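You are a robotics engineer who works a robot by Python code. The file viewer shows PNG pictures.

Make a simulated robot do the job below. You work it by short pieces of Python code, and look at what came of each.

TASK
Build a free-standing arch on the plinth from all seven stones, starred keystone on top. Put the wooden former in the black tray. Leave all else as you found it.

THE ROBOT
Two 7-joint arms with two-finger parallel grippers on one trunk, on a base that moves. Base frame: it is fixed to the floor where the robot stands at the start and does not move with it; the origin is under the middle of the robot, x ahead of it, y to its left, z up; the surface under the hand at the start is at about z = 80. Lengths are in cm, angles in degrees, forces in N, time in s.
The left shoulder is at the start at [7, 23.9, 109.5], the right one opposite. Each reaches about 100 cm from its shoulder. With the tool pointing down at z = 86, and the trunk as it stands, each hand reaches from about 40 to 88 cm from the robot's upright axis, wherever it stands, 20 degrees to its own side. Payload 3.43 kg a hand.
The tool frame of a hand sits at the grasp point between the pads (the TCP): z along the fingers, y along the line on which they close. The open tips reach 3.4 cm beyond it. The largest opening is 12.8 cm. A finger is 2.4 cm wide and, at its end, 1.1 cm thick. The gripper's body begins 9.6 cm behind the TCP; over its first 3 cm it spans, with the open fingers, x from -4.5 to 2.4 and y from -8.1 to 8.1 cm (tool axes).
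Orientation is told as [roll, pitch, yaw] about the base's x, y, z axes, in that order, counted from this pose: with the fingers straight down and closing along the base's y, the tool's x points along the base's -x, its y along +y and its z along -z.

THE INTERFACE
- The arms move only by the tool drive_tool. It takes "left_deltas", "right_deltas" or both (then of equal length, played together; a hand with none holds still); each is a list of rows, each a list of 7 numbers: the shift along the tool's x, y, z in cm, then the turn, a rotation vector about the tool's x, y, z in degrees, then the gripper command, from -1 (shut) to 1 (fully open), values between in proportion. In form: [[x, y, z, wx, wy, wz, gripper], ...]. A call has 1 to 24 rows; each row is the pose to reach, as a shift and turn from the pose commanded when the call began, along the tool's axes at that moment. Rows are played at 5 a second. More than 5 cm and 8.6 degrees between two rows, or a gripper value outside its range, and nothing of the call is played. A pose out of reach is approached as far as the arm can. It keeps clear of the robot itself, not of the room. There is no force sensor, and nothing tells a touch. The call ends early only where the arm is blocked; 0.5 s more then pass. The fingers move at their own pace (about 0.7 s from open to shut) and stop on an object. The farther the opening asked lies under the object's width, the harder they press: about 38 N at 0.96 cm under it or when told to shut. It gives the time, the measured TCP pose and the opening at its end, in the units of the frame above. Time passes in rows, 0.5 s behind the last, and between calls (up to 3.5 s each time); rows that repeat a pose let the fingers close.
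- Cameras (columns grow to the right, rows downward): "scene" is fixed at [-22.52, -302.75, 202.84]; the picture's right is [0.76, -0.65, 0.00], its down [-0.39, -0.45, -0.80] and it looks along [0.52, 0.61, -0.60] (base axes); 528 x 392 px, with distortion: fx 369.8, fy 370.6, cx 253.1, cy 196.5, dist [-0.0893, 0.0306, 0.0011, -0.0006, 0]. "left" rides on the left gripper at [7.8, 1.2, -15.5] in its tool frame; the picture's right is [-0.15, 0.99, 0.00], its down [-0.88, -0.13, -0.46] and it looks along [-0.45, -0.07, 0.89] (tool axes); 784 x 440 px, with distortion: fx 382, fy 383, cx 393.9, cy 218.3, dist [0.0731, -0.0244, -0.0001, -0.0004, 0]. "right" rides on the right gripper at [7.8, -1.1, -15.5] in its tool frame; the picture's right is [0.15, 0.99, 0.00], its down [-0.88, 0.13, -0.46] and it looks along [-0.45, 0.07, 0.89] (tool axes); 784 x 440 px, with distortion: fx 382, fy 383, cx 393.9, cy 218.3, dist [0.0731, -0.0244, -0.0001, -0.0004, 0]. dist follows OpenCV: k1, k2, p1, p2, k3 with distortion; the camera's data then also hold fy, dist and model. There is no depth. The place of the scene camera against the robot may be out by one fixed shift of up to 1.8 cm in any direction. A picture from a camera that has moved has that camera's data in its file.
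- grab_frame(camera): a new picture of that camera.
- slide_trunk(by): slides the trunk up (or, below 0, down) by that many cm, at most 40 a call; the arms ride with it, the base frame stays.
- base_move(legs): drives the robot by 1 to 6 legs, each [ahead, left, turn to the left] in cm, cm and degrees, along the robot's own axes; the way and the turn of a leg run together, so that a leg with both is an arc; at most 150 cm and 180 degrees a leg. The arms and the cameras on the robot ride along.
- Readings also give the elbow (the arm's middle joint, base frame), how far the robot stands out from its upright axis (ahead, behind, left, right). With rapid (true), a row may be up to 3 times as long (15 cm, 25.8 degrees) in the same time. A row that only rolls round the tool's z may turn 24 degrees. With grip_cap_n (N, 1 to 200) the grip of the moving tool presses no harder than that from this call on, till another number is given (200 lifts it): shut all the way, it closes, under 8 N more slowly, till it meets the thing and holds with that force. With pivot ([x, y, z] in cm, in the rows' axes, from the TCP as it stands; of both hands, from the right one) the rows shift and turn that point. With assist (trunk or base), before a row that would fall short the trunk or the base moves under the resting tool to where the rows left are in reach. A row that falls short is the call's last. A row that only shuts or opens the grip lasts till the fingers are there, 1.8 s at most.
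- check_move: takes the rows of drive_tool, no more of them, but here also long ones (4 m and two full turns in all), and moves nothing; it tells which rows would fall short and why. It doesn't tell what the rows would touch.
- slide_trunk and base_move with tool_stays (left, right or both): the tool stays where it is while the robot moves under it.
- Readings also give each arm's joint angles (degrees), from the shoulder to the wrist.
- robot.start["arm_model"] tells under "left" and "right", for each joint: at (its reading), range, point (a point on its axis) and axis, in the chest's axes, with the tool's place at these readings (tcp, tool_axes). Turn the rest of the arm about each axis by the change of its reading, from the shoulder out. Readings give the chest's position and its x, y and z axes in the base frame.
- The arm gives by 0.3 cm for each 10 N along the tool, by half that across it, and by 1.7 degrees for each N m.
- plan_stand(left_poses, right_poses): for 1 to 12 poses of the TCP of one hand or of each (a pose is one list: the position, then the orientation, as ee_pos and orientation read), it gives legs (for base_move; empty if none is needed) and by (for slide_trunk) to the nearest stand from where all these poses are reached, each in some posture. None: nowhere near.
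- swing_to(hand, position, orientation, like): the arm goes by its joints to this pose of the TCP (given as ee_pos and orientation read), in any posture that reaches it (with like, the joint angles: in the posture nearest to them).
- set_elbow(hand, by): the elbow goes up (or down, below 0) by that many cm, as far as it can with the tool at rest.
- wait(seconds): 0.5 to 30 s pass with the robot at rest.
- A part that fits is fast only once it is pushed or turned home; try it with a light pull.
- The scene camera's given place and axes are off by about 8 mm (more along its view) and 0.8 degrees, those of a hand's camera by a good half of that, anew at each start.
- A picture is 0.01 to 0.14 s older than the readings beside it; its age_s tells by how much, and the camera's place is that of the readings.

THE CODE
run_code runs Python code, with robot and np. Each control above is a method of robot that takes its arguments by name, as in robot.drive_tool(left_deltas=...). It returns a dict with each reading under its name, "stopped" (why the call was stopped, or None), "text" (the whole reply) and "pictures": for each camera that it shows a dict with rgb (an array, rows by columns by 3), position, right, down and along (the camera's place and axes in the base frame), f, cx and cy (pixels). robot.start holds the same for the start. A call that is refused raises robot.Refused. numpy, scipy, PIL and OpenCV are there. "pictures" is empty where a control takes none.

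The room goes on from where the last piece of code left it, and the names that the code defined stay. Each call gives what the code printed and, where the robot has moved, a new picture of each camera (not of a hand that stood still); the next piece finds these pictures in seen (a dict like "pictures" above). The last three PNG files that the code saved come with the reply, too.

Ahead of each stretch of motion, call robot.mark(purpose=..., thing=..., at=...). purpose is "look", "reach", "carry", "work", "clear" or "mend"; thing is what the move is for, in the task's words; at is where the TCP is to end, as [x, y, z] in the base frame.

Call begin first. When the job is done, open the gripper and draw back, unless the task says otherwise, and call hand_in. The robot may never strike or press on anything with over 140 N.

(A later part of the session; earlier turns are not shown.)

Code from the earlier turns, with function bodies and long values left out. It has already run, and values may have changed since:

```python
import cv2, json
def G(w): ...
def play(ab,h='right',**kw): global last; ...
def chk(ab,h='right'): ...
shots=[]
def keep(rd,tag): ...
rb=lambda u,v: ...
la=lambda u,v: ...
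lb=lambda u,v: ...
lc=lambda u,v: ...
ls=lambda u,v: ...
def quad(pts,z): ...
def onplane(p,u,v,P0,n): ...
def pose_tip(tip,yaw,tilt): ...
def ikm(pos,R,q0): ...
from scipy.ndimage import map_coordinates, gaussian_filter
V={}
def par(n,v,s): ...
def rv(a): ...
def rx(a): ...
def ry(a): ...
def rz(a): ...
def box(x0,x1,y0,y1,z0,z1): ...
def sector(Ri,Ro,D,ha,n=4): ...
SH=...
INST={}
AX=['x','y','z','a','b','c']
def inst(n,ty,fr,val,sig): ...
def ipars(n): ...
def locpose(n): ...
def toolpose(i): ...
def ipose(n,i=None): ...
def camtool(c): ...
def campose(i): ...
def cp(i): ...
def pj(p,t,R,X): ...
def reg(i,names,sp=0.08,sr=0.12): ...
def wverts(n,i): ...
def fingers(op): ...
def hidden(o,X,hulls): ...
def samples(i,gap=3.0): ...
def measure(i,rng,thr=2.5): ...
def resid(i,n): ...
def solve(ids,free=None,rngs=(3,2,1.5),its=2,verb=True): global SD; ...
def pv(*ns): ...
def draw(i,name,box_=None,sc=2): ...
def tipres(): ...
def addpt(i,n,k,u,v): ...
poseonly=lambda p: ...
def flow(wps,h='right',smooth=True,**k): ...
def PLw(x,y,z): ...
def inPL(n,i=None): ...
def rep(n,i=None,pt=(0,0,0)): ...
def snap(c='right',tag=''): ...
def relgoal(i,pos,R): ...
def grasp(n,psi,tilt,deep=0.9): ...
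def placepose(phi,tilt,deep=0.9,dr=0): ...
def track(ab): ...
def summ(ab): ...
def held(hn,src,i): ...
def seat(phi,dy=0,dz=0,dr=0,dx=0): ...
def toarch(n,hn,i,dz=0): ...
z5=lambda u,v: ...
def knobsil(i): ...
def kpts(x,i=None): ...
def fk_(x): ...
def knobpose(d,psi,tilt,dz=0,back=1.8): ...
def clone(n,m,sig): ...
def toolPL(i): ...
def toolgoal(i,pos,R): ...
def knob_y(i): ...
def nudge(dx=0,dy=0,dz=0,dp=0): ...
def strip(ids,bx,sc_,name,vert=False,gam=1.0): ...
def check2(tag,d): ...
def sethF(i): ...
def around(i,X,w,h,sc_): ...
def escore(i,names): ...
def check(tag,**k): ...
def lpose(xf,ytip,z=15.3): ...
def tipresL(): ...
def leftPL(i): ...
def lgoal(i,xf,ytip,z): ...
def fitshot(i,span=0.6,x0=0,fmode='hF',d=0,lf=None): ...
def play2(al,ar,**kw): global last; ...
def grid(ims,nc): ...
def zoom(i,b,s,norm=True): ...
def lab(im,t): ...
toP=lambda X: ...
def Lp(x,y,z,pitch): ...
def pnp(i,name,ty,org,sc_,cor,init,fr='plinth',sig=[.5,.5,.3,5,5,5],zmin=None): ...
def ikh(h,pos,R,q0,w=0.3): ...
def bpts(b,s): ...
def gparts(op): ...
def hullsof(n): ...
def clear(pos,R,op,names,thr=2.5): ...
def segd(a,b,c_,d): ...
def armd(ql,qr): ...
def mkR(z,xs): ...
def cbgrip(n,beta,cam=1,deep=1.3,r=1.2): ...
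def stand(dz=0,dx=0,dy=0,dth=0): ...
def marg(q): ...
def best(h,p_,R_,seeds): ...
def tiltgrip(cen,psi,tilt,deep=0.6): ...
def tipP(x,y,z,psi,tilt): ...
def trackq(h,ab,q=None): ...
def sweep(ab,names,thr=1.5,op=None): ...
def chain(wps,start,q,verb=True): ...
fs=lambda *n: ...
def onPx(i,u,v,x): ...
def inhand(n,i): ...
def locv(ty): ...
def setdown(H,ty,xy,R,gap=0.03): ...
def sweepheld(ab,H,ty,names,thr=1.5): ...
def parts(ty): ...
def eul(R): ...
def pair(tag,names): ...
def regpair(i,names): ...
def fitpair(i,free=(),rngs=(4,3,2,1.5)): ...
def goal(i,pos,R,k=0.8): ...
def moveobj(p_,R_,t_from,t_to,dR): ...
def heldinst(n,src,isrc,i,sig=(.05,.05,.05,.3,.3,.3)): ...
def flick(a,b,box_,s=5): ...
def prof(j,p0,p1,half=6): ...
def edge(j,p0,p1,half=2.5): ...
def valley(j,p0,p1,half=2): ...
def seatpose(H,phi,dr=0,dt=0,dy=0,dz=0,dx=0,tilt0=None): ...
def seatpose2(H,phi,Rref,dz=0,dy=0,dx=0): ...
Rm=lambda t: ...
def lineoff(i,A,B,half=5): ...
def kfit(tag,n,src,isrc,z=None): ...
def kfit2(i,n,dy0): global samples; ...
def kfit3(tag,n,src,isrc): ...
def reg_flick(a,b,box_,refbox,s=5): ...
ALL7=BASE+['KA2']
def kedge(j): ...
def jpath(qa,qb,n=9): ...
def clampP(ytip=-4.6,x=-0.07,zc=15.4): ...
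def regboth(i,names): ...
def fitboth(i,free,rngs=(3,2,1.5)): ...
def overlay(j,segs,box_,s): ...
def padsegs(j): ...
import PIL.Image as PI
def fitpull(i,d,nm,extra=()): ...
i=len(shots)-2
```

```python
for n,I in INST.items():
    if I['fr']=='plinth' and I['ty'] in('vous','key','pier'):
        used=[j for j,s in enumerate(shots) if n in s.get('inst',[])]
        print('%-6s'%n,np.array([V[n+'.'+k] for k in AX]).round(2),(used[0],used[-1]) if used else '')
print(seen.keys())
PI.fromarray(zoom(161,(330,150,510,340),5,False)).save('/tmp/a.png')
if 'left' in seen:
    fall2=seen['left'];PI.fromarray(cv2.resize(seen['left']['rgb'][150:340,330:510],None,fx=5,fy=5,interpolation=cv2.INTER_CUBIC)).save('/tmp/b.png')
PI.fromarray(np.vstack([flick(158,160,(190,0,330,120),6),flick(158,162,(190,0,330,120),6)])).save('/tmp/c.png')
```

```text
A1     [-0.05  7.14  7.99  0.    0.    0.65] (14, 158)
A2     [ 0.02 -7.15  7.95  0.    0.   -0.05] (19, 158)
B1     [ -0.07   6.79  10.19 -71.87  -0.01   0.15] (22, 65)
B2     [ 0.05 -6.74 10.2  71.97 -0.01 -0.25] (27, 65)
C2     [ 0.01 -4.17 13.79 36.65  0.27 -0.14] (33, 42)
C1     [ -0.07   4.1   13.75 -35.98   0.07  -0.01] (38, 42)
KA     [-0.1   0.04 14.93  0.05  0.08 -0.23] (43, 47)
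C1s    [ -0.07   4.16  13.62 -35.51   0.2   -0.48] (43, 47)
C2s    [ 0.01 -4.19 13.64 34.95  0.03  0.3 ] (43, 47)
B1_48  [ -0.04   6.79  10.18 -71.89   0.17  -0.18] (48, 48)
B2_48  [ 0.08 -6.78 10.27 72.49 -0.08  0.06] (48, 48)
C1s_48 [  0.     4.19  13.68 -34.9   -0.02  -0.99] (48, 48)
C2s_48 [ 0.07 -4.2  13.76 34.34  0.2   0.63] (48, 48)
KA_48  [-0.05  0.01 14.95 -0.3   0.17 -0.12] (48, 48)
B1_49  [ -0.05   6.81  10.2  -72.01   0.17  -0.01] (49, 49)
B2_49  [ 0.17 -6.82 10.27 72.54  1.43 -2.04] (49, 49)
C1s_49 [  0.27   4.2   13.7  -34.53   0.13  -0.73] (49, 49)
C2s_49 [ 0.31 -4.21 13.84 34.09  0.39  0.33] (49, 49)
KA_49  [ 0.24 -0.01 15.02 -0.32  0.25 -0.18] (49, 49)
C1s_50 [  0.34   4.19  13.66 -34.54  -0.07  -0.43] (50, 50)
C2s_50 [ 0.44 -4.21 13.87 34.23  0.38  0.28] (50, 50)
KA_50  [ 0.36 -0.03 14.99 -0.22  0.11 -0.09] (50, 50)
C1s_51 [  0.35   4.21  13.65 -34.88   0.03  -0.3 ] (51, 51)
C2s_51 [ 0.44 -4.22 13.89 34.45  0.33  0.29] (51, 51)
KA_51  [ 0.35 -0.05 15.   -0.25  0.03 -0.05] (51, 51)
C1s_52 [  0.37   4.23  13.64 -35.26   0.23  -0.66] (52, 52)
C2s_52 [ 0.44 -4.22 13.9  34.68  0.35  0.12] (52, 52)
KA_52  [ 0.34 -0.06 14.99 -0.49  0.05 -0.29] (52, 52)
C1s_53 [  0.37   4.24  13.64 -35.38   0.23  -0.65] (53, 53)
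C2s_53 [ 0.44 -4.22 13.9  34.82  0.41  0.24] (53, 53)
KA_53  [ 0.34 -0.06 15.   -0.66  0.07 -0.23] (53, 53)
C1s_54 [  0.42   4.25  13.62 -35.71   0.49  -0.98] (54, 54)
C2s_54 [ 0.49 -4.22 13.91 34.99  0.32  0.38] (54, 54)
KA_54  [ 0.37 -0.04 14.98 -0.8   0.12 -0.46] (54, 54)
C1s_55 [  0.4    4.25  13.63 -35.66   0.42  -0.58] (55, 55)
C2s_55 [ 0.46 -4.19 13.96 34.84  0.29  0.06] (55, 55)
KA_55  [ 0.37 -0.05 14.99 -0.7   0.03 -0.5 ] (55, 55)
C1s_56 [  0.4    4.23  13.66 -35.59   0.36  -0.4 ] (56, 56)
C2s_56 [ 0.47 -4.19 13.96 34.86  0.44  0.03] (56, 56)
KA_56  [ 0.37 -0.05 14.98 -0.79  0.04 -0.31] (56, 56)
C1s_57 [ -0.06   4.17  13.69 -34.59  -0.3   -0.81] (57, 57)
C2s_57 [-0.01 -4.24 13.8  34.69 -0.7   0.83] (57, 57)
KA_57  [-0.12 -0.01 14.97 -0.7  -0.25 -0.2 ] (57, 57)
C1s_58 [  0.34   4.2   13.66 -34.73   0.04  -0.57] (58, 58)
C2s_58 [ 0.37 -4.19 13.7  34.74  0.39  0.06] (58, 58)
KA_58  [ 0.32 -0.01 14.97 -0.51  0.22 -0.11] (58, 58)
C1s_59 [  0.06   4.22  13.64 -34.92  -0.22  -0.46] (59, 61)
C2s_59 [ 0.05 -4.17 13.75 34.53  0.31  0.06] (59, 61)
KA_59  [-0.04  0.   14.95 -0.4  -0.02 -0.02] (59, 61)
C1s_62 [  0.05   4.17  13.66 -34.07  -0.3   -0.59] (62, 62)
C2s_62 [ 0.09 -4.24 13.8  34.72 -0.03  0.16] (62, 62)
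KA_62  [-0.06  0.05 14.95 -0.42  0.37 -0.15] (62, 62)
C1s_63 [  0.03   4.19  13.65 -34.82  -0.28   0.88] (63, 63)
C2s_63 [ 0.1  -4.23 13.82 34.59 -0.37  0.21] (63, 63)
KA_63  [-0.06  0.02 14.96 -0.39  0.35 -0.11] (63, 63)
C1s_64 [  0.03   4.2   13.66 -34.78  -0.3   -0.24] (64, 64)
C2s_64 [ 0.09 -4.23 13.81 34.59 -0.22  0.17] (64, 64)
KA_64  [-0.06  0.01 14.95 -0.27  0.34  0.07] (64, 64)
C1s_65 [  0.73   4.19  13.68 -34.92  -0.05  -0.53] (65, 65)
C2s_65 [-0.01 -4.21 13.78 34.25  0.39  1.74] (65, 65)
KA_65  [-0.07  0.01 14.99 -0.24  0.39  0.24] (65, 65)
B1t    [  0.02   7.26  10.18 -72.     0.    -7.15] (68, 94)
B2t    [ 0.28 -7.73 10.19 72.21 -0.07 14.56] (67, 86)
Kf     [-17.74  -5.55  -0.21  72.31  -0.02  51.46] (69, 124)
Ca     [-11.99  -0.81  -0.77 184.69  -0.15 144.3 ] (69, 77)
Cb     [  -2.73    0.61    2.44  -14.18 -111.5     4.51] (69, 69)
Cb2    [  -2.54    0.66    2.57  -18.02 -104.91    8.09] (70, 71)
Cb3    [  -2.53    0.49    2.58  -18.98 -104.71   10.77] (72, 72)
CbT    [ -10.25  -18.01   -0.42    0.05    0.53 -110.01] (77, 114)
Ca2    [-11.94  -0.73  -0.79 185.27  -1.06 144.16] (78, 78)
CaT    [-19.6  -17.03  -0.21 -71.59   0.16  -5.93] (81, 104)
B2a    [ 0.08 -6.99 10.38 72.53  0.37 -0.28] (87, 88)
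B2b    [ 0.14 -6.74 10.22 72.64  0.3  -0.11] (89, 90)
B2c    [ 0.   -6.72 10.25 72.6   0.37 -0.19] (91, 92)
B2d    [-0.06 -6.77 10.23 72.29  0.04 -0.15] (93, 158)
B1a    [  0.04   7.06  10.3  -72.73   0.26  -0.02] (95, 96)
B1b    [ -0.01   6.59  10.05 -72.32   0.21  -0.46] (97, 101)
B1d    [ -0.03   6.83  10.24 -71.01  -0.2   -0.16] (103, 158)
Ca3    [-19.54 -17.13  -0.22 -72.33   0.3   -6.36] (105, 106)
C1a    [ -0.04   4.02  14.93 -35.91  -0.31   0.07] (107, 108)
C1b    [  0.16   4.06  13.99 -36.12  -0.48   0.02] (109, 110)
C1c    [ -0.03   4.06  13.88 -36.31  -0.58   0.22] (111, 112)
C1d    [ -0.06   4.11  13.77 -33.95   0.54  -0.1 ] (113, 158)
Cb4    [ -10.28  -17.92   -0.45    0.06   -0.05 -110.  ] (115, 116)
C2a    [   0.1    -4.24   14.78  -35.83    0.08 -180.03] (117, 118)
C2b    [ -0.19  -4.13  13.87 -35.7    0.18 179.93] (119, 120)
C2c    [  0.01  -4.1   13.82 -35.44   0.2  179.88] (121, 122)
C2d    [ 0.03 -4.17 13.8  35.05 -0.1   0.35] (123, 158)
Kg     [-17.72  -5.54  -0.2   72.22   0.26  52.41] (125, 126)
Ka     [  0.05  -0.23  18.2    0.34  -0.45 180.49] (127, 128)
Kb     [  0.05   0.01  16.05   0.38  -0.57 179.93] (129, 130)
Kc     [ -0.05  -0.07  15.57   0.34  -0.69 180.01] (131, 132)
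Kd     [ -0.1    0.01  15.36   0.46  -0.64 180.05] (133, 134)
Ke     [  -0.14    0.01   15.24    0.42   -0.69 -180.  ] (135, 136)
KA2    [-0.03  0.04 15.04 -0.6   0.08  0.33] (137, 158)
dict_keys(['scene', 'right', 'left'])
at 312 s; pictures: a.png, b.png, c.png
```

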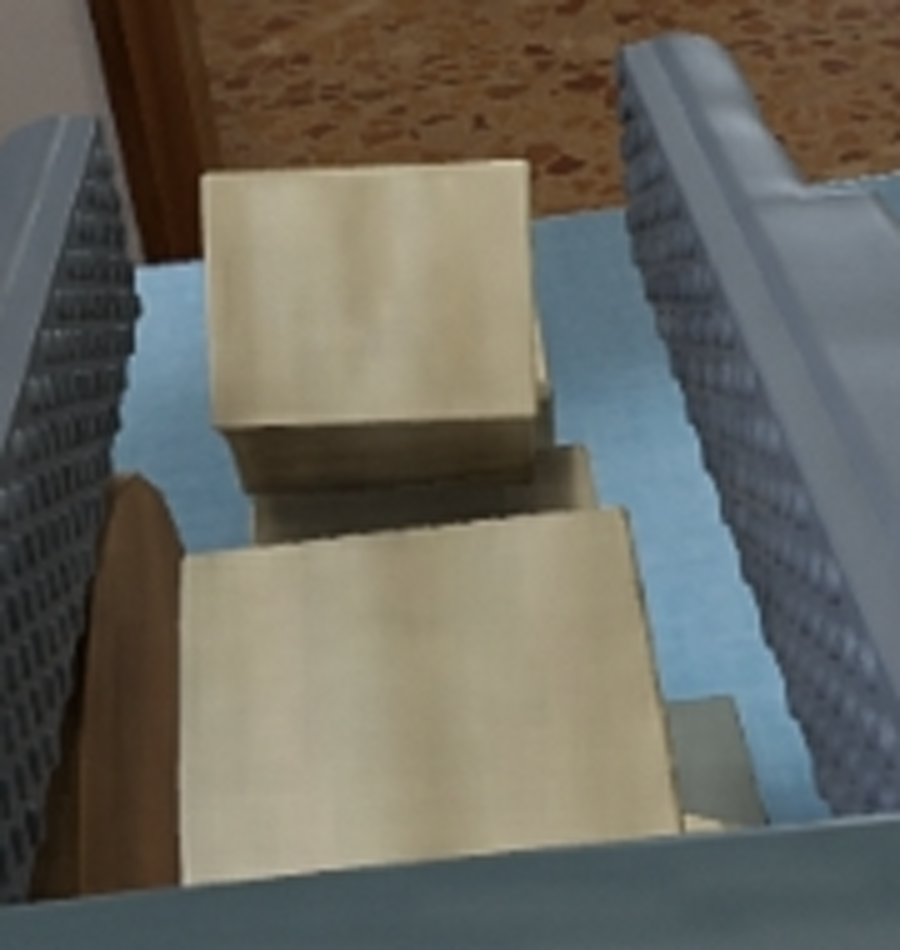

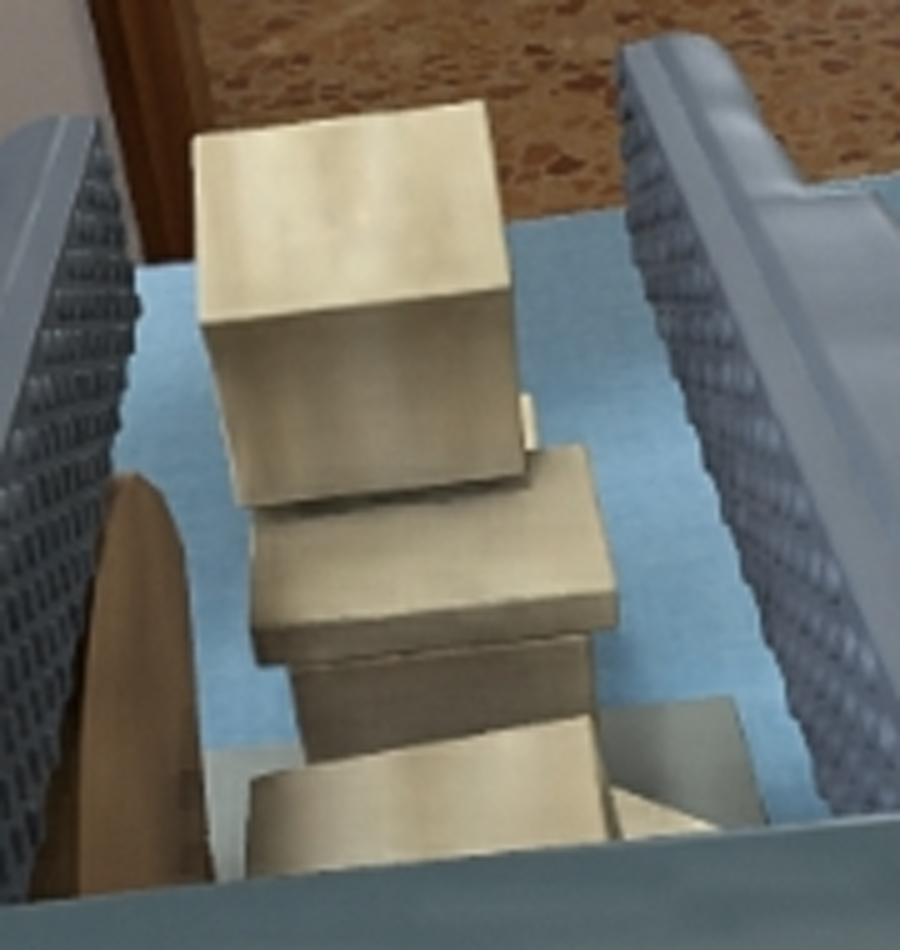

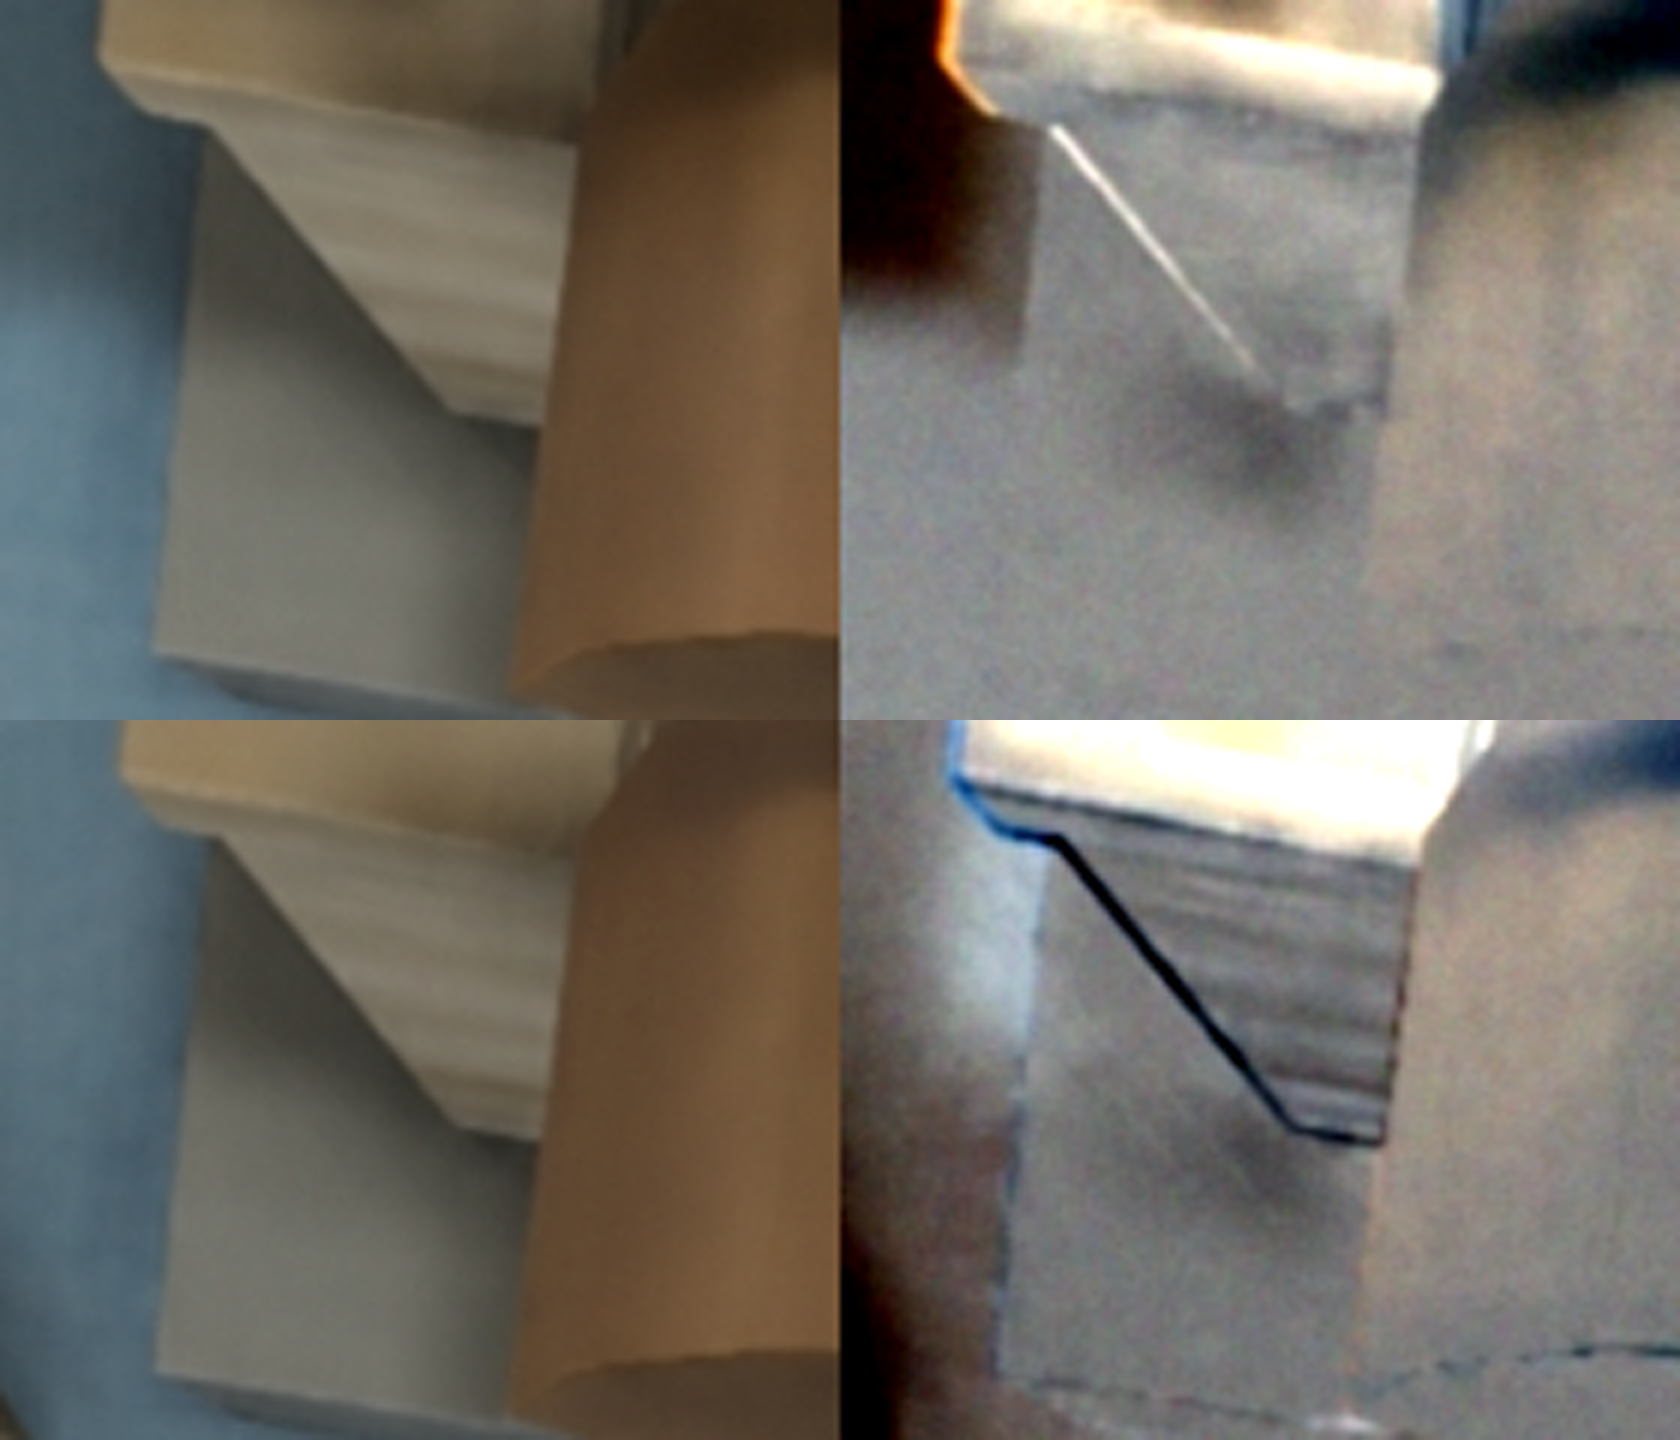

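```python
for j,nm in((136,'a'),(138,'b')):
    PI.fromarray(shots[j]['p']['rgb']).resize((1568,880),PI.BICUBIC).save('/tmp/%s.png'%nm)
print(shots[136]['p']['position'],shots[138]['p']['position'])
PI.fromarray(flick(136,138,(200,0,620,330),2)).save('/tmp/c.png')
```

```text
[ 41.33 -14.13 113.89] [ 41.33 -14.11 113.89]
at 312 s; pictures: a.png, b.png, c.png
```

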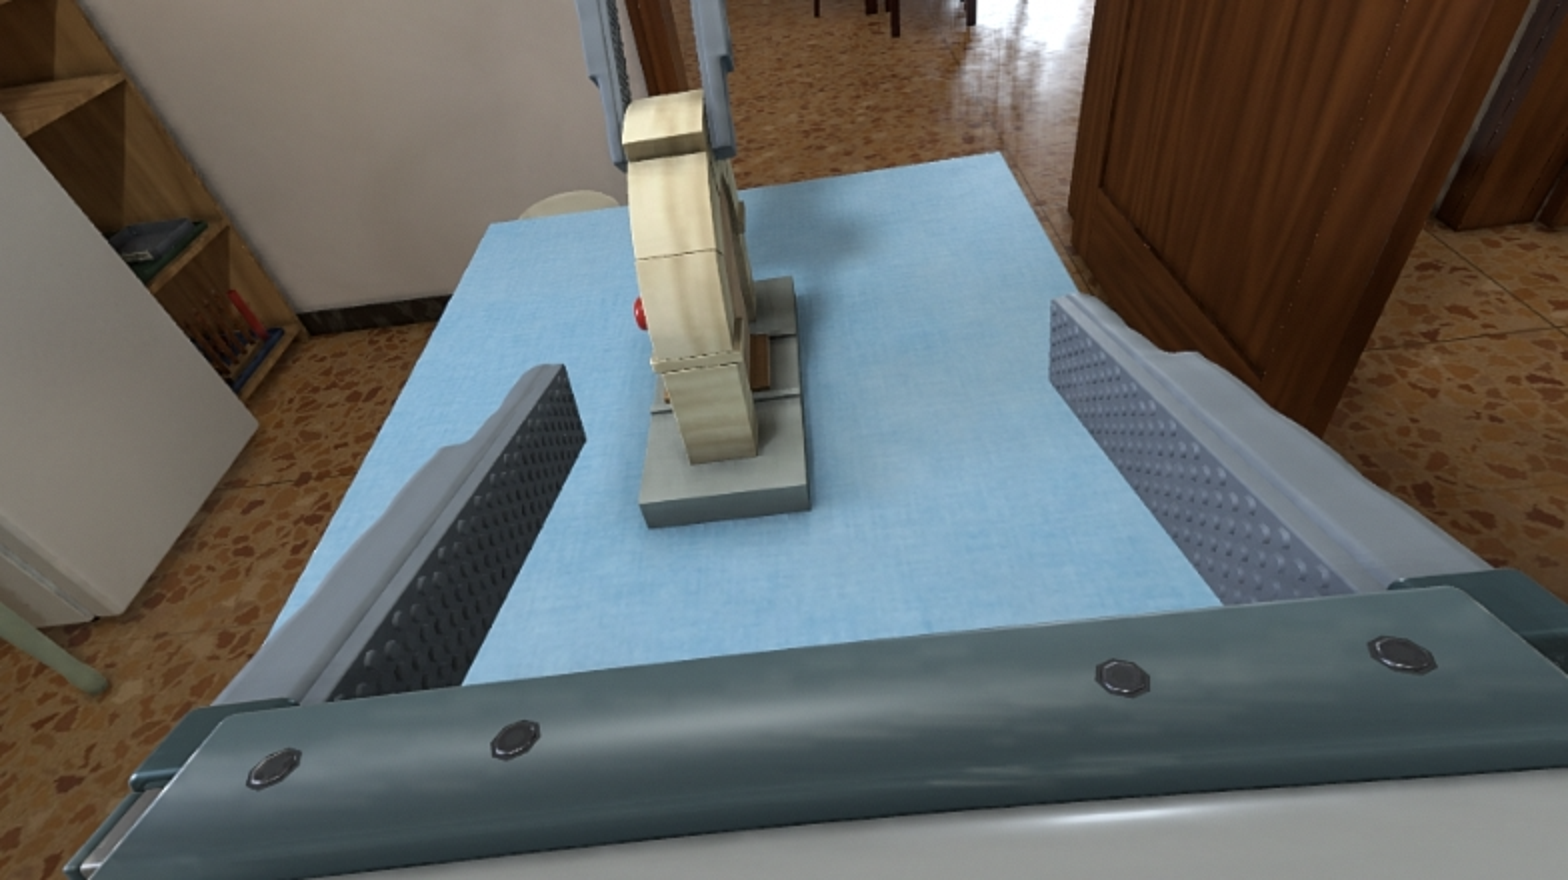

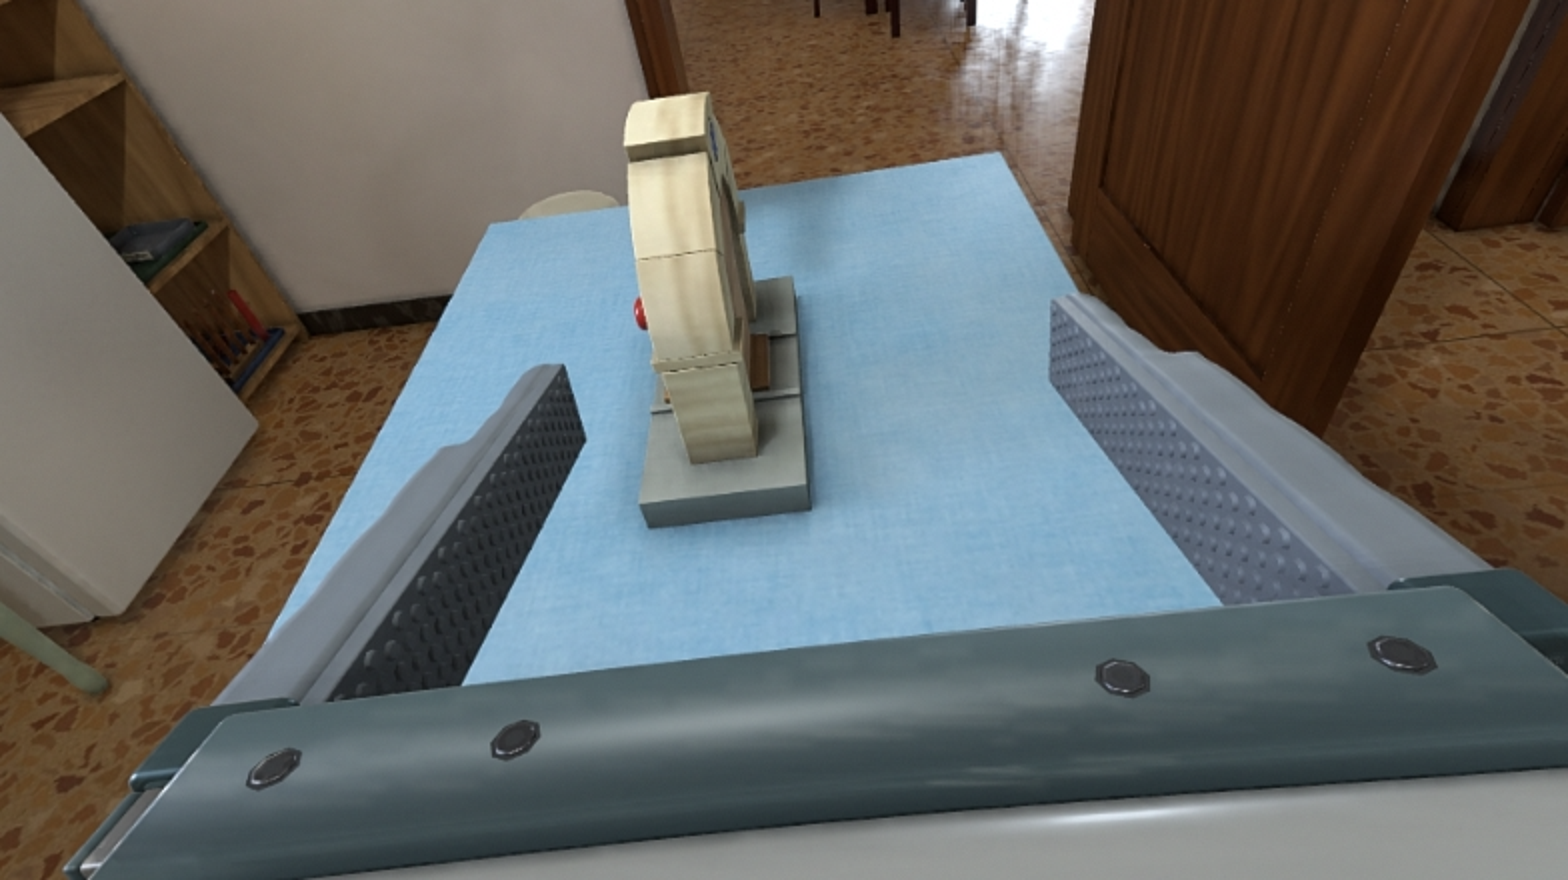

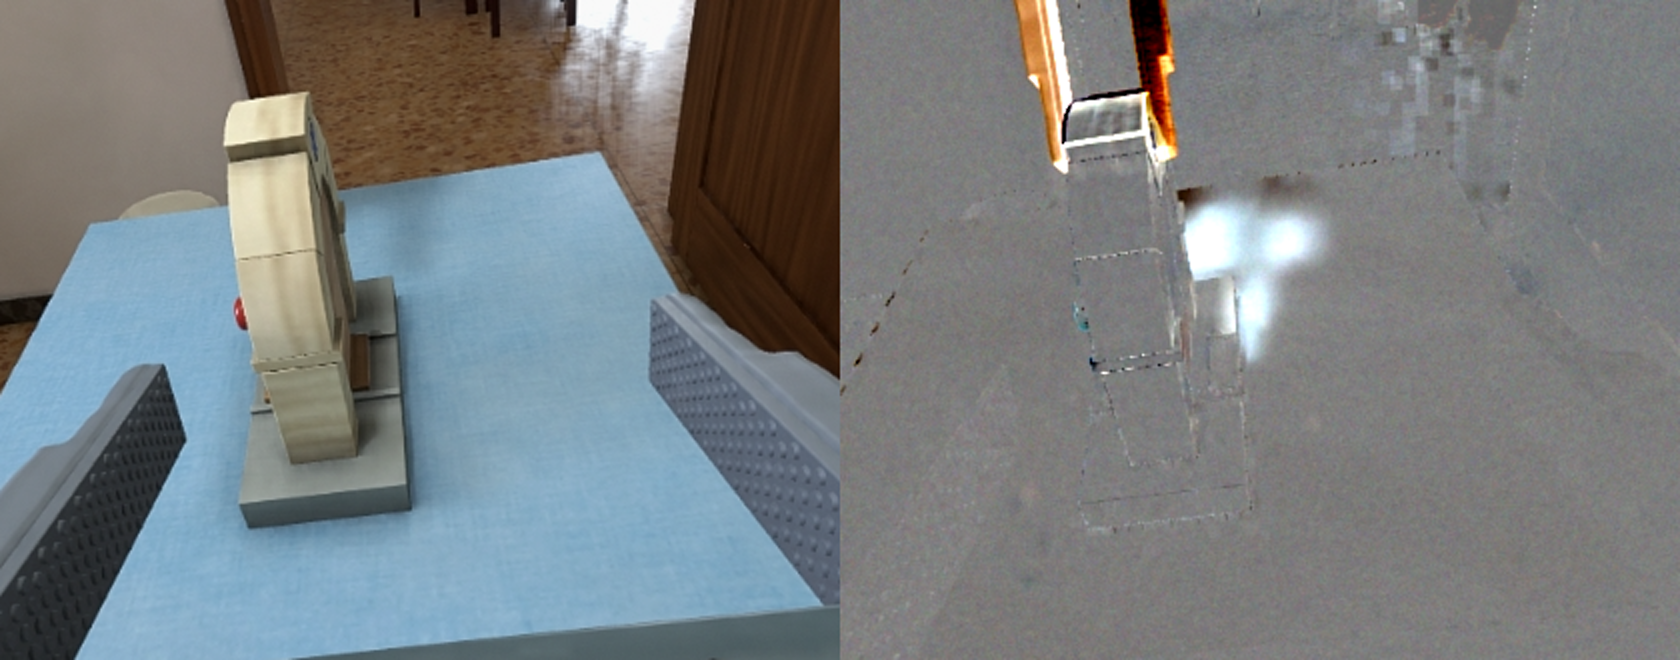

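```python
b=(300,35,390,200)
PI.fromarray(np.hstack([zoom(j,b,5,False) for j in (128,134,136,138)])).save('/tmp/a.png')
b=(315,165,385,195)
PI.fromarray(np.vstack([np.hstack([zoom(j,b,12,False) for j in js]) for js in((102,114),(128,134),(136,138))])).save('/tmp/b.png')
PI.fromarray(np.vstack([shots[135]['p']['rgb'],shots[137]['p']['rgb']])).resize((1176,1320),PI.BICUBIC).save('/tmp/c.png')
```

```text
at 312 s; pictures: a.png, b.png, c.png
```

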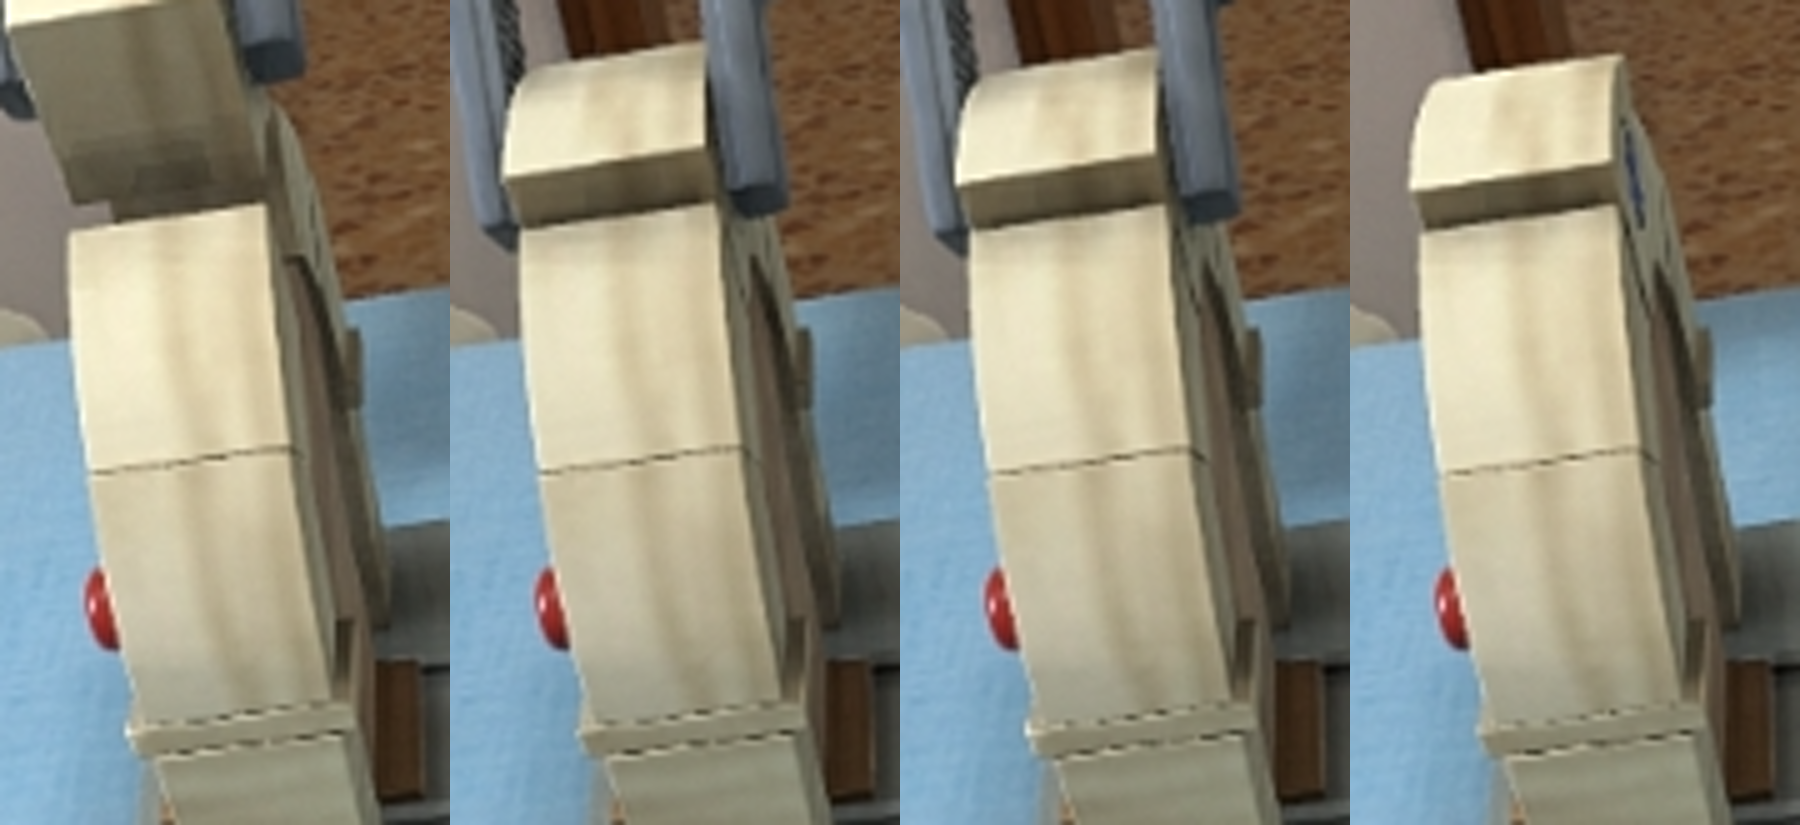

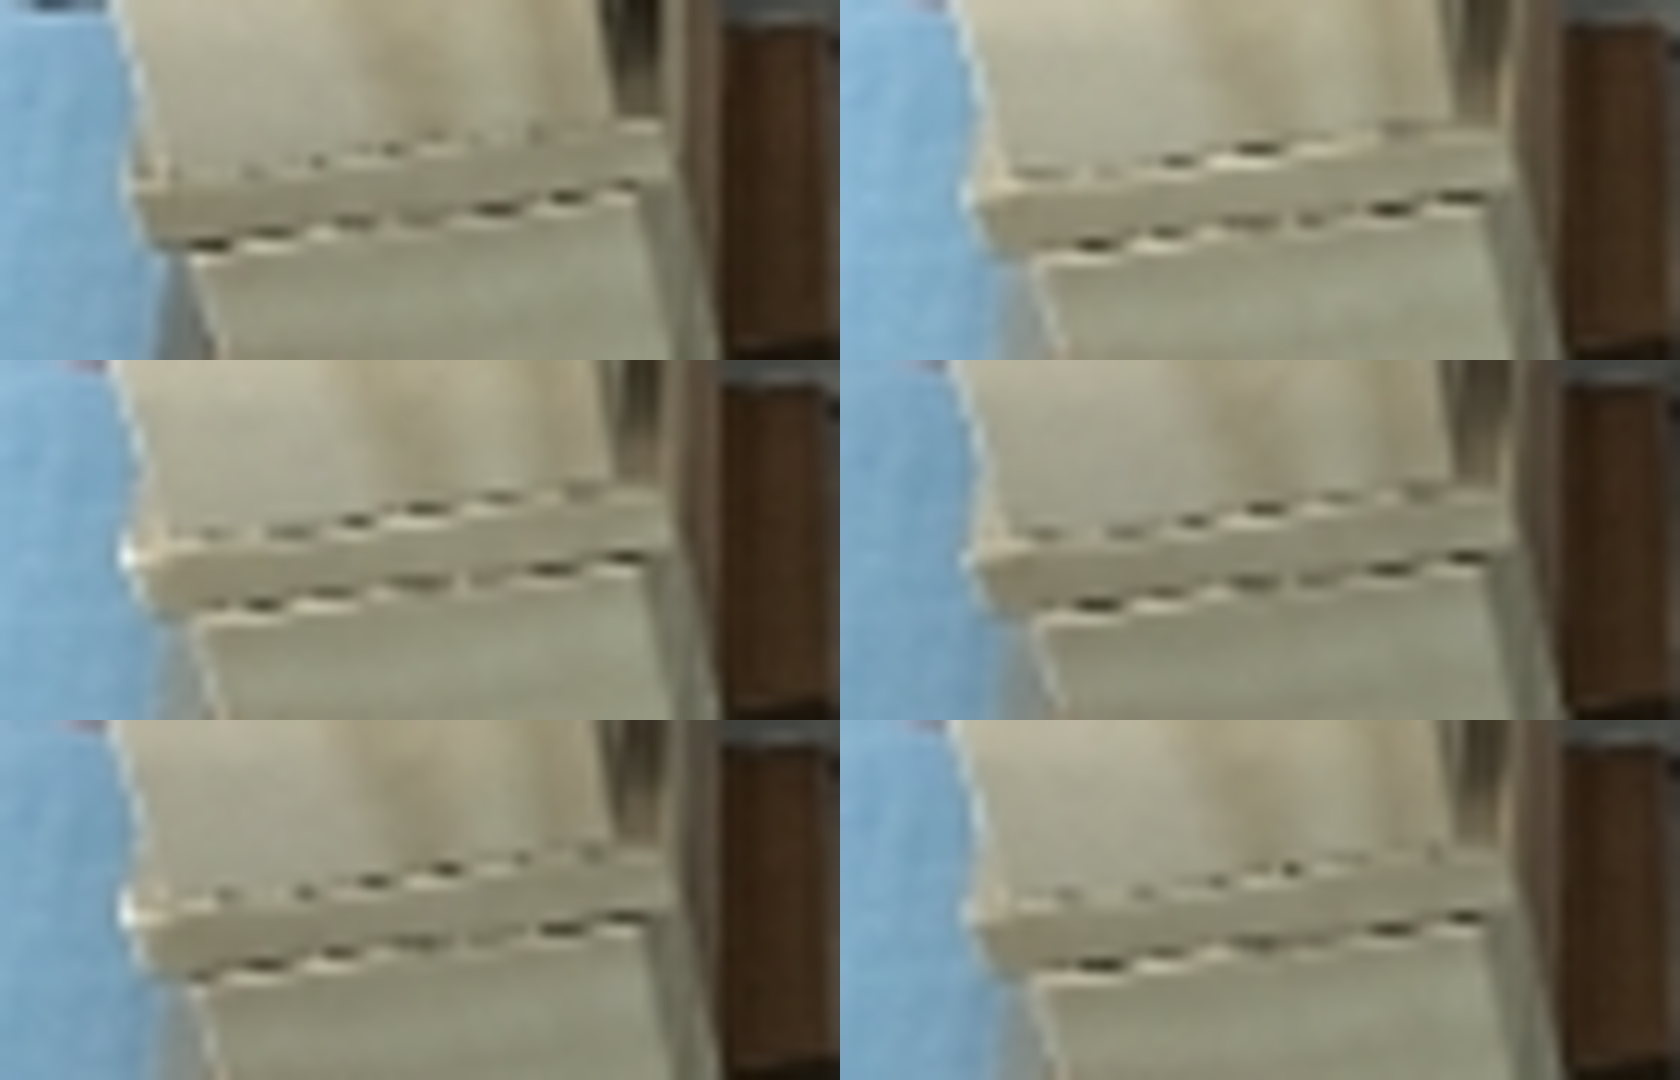

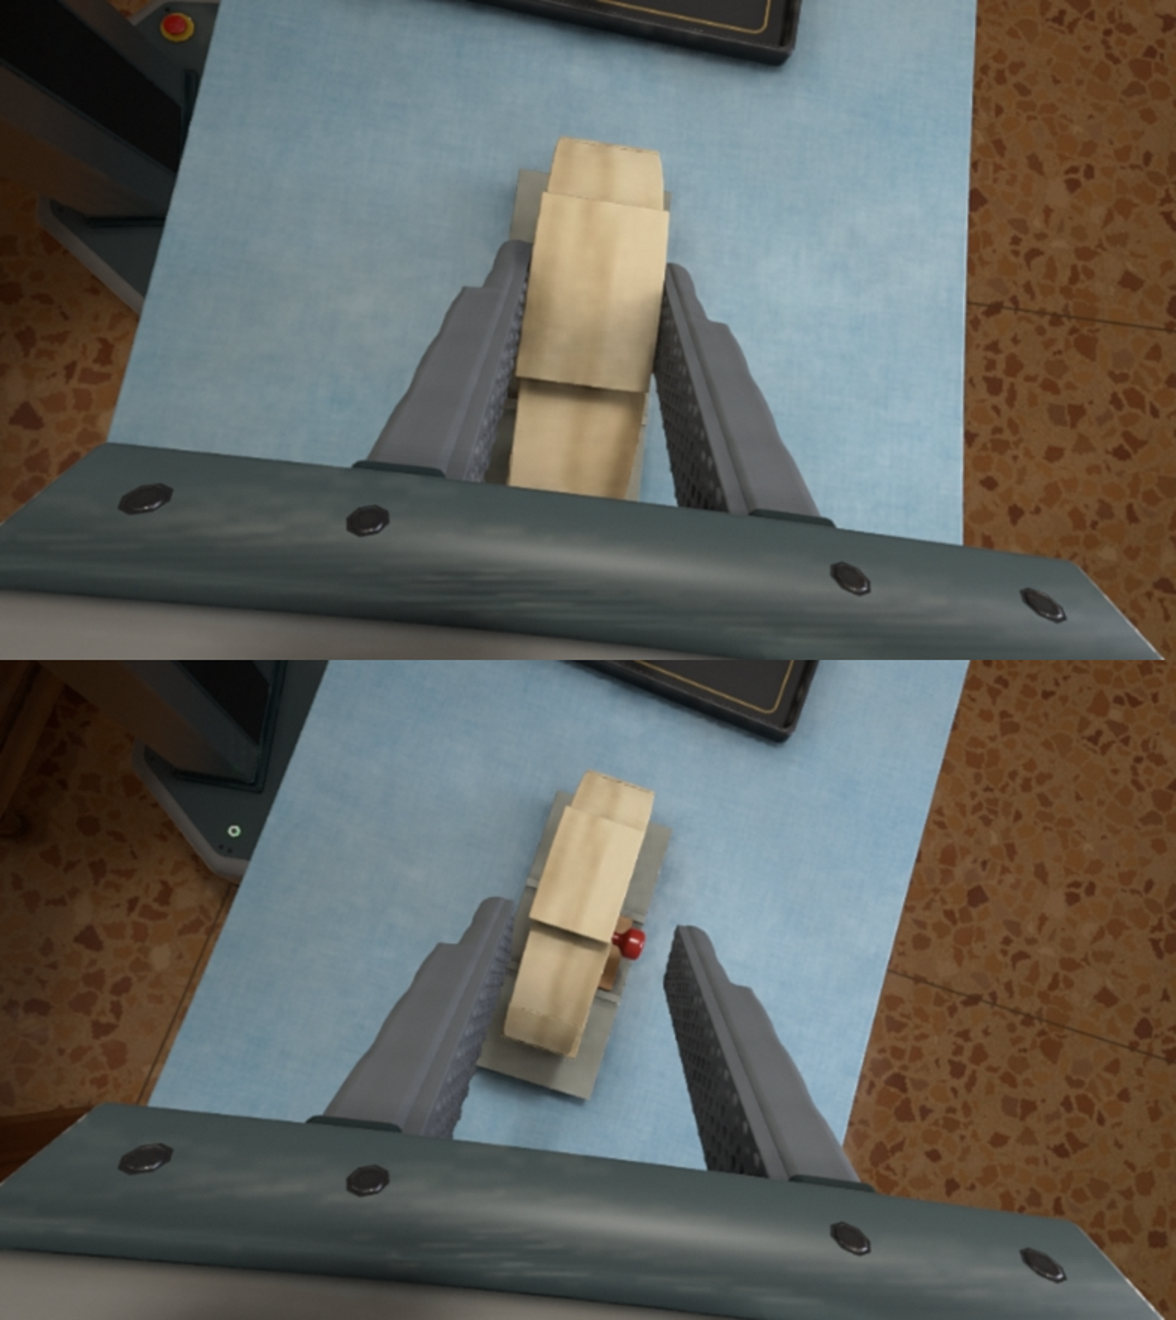

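```python
print({k:v for k,v in shots[161]['p'].items() if k not in('rgb',)})
print({k:v for k,v in fall2.items() if k not in('rgb',)})
def lineprof(j,A,B,n=60,rng=4):
    im=shots[j]['p']['rgb'].astype(float).mean(2);ts=np.linspace(0,1,n)[:,None];P_=np.array(A)*(1-ts)+np.array(B)*ts
    ds=np.arange(-rng,rng+.01,.1)
    pr=np.array([map_coordinates(im,[P_[:,1]+d,P_[:,0]],order=3).mean() for d in ds]);return ds,pr/pr.mean()
L_={'plinth front top':((324,250.6),(400,243.4)),'plinth front bottom':((327,263),(402,255.3)),'pier foot':((348,231),(376,228.4)),'cap low':((335,185),(366,182)),'ledge':((331,179.6),(364,176.3)),'B/C':((321,129),(355,125)),'C top':((317,80.3),(350,76.2)),'K top':((316,73),(349,68.5))}
import matplotlib
```

```text
{'position': array([ 42.86, -43.09, 107.12]), 'right': array([-0.97,  0.19, -0.15]), 'down': array([ 0.22,  0.51, -0.83]), 'along': array([-0.08, -0.84, -0.54]), 'f': 382.0, 'cx': 393.9, 'cy': 218.3, 'fy': 383.0, 'dist': array([ 0.07, -0.02, -0.  , -0.  ,  0.  ]), 'model': 'radial', 'age_s': 0.032}
{'position': array([ 42.86, -43.09, 107.12]), 'right': array([-0.97,  0.19, -0.15]), 'down': array([ 0.22,  0.51, -0.83]), 'along': array([-0.08, -0.84, -0.54]), 'f': 382.0, 'cx': 393.9, 'cy': 218.3, 'fy': 383.0, 'dist': array([ 0.07, -0.02, -0.  , -0.  ,  0.  ]), 'model': 'radial', 'age_s': 0.026}
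Traceback (most recent call last):
  File "code182", line 8, in <module>
    import matplotlib
ModuleNotFoundError: No module named 'matplotlib'
at 312 s; pictures: none, as the robot has not moved
```

```python
from scipy.optimize import minimize_scalar
def shiftof(j0,j,A,B):
    ds,a=lineprof(j0,A,B,rng=5);_,b=lineprof(j,A,B,rng=5);m=abs(ds)<=2.5
    def cost(s):
        bb=np.interp(ds[m]+s,ds,b);M=np.c_[bb,np.ones(m.sum()),ds[m]];r=a[m]-M@np.linalg.lstsq(M,a[m],rcond=None)[0];return r@r
    ss=np.arange(-2.4,2.4,.02);return ss[np.argmin([cost(s) for s in ss])]
js=[114,118,122,124,128,130,132,134,136,138]
print(js)
for n,(A,B) in L_.items():
    if n=='K top': continue
    print('%-20s'%n,np.array([shiftof(128,j,A,B) for j in js]).round(2))
print('K',shiftof(136,138,*L_['K top']),shiftof(134,136,(316,72),(349,67.5)))
for j in(128,134,136,138): print(j,(lineprof(j,*L_['ledge'],rng=2)[1][::3]).round(2))
for j in(128,134,136,138): print(j,(lineprof(j,*L_['B/C'],rng=2)[1][::3]).round(2))
```

```text
[114, 118, 122, 124, 128, 130, 132, 134, 136, 138]
plinth front top     [-0.06 -0.18  0.02  0.04  0.   -0.02 -0.06 -0.02  0.04 -0.02]
plinth front bottom  [-0.06 -0.16  0.02  0.06  0.   -0.06 -0.08 -0.02  0.06 -0.02]
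pier foot            [-0.02 -0.18  0.    0.06  0.    0.    0.    0.    0.   -0.02]
cap low              [-0.06 -0.18  0.    0.06  0.   -0.02 -0.02  0.    0.06  0.04]
ledge                [-0.22 -0.32 -0.12  0.04  0.   -0.08 -0.1  -0.04  0.14  0.02]
B/C                  [-0.14 -0.26 -0.08  0.06  0.   -0.06 -0.12 -0.06  0.2   0.28]
C top                [ 0.06 -0.26  0.02  0.18  0.   -0.06 -0.08 -0.02  0.28  0.38]
K 1.7000000000000033 1.3600000000000034
128 [1.06 1.03 0.99 0.95 0.93 0.95 0.99 1.03 1.06 1.06 1.04 1.   0.97 0.95]
134 [1.06 1.03 0.99 0.96 0.94 0.96 1.   1.03 1.06 1.05 1.03 0.99 0.97 0.95]
136 [1.06 1.05 1.02 0.99 0.97 0.96 0.97 1.   1.03 1.04 1.02 0.99 0.96 0.95]
138 [1.05 1.04 1.02 1.   0.99 0.98 1.   1.01 1.02 1.02 1.   0.97 0.95 0.94]
128 [1.14 1.11 1.05 0.97 0.89 0.84 0.85 0.9  0.98 1.04 1.07 1.07 1.06 1.05]
134 [1.14 1.11 1.04 0.96 0.88 0.84 0.86 0.92 0.99 1.05 1.07 1.07 1.06 1.05]
136 [1.14 1.14 1.1  1.02 0.93 0.86 0.83 0.85 0.92 1.   1.05 1.07 1.07 1.05]
138 [1.13 1.12 1.1  1.04 0.97 0.89 0.85 0.86 0.91 0.98 1.04 1.06 1.06 1.04]
at 312 s; pictures: none, as the robot has not moved
```

```python
PI.fromarray(np.vstack([flick(158,160,(530,20,690,130),5),flick(160,162,(530,20,690,130),5)])).save('/tmp/a.png')
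PI.fromarray(np.hstack([zoom(j,(530,0,690,130),4,False) for j in(158,160,162)])).save('/tmp/b.png')
s_=robot.grab_frame(camera='scene')['pictures']['scene']
PI.fromarray(cv2.resize(s_['rgb'][80:190,40:160],None,fx=9,fy=9,interpolation=cv2.INTER_CUBIC)).save('/tmp/c.png')
```

```text
at 312 s; pictures: a.png, b.png, c.png
```

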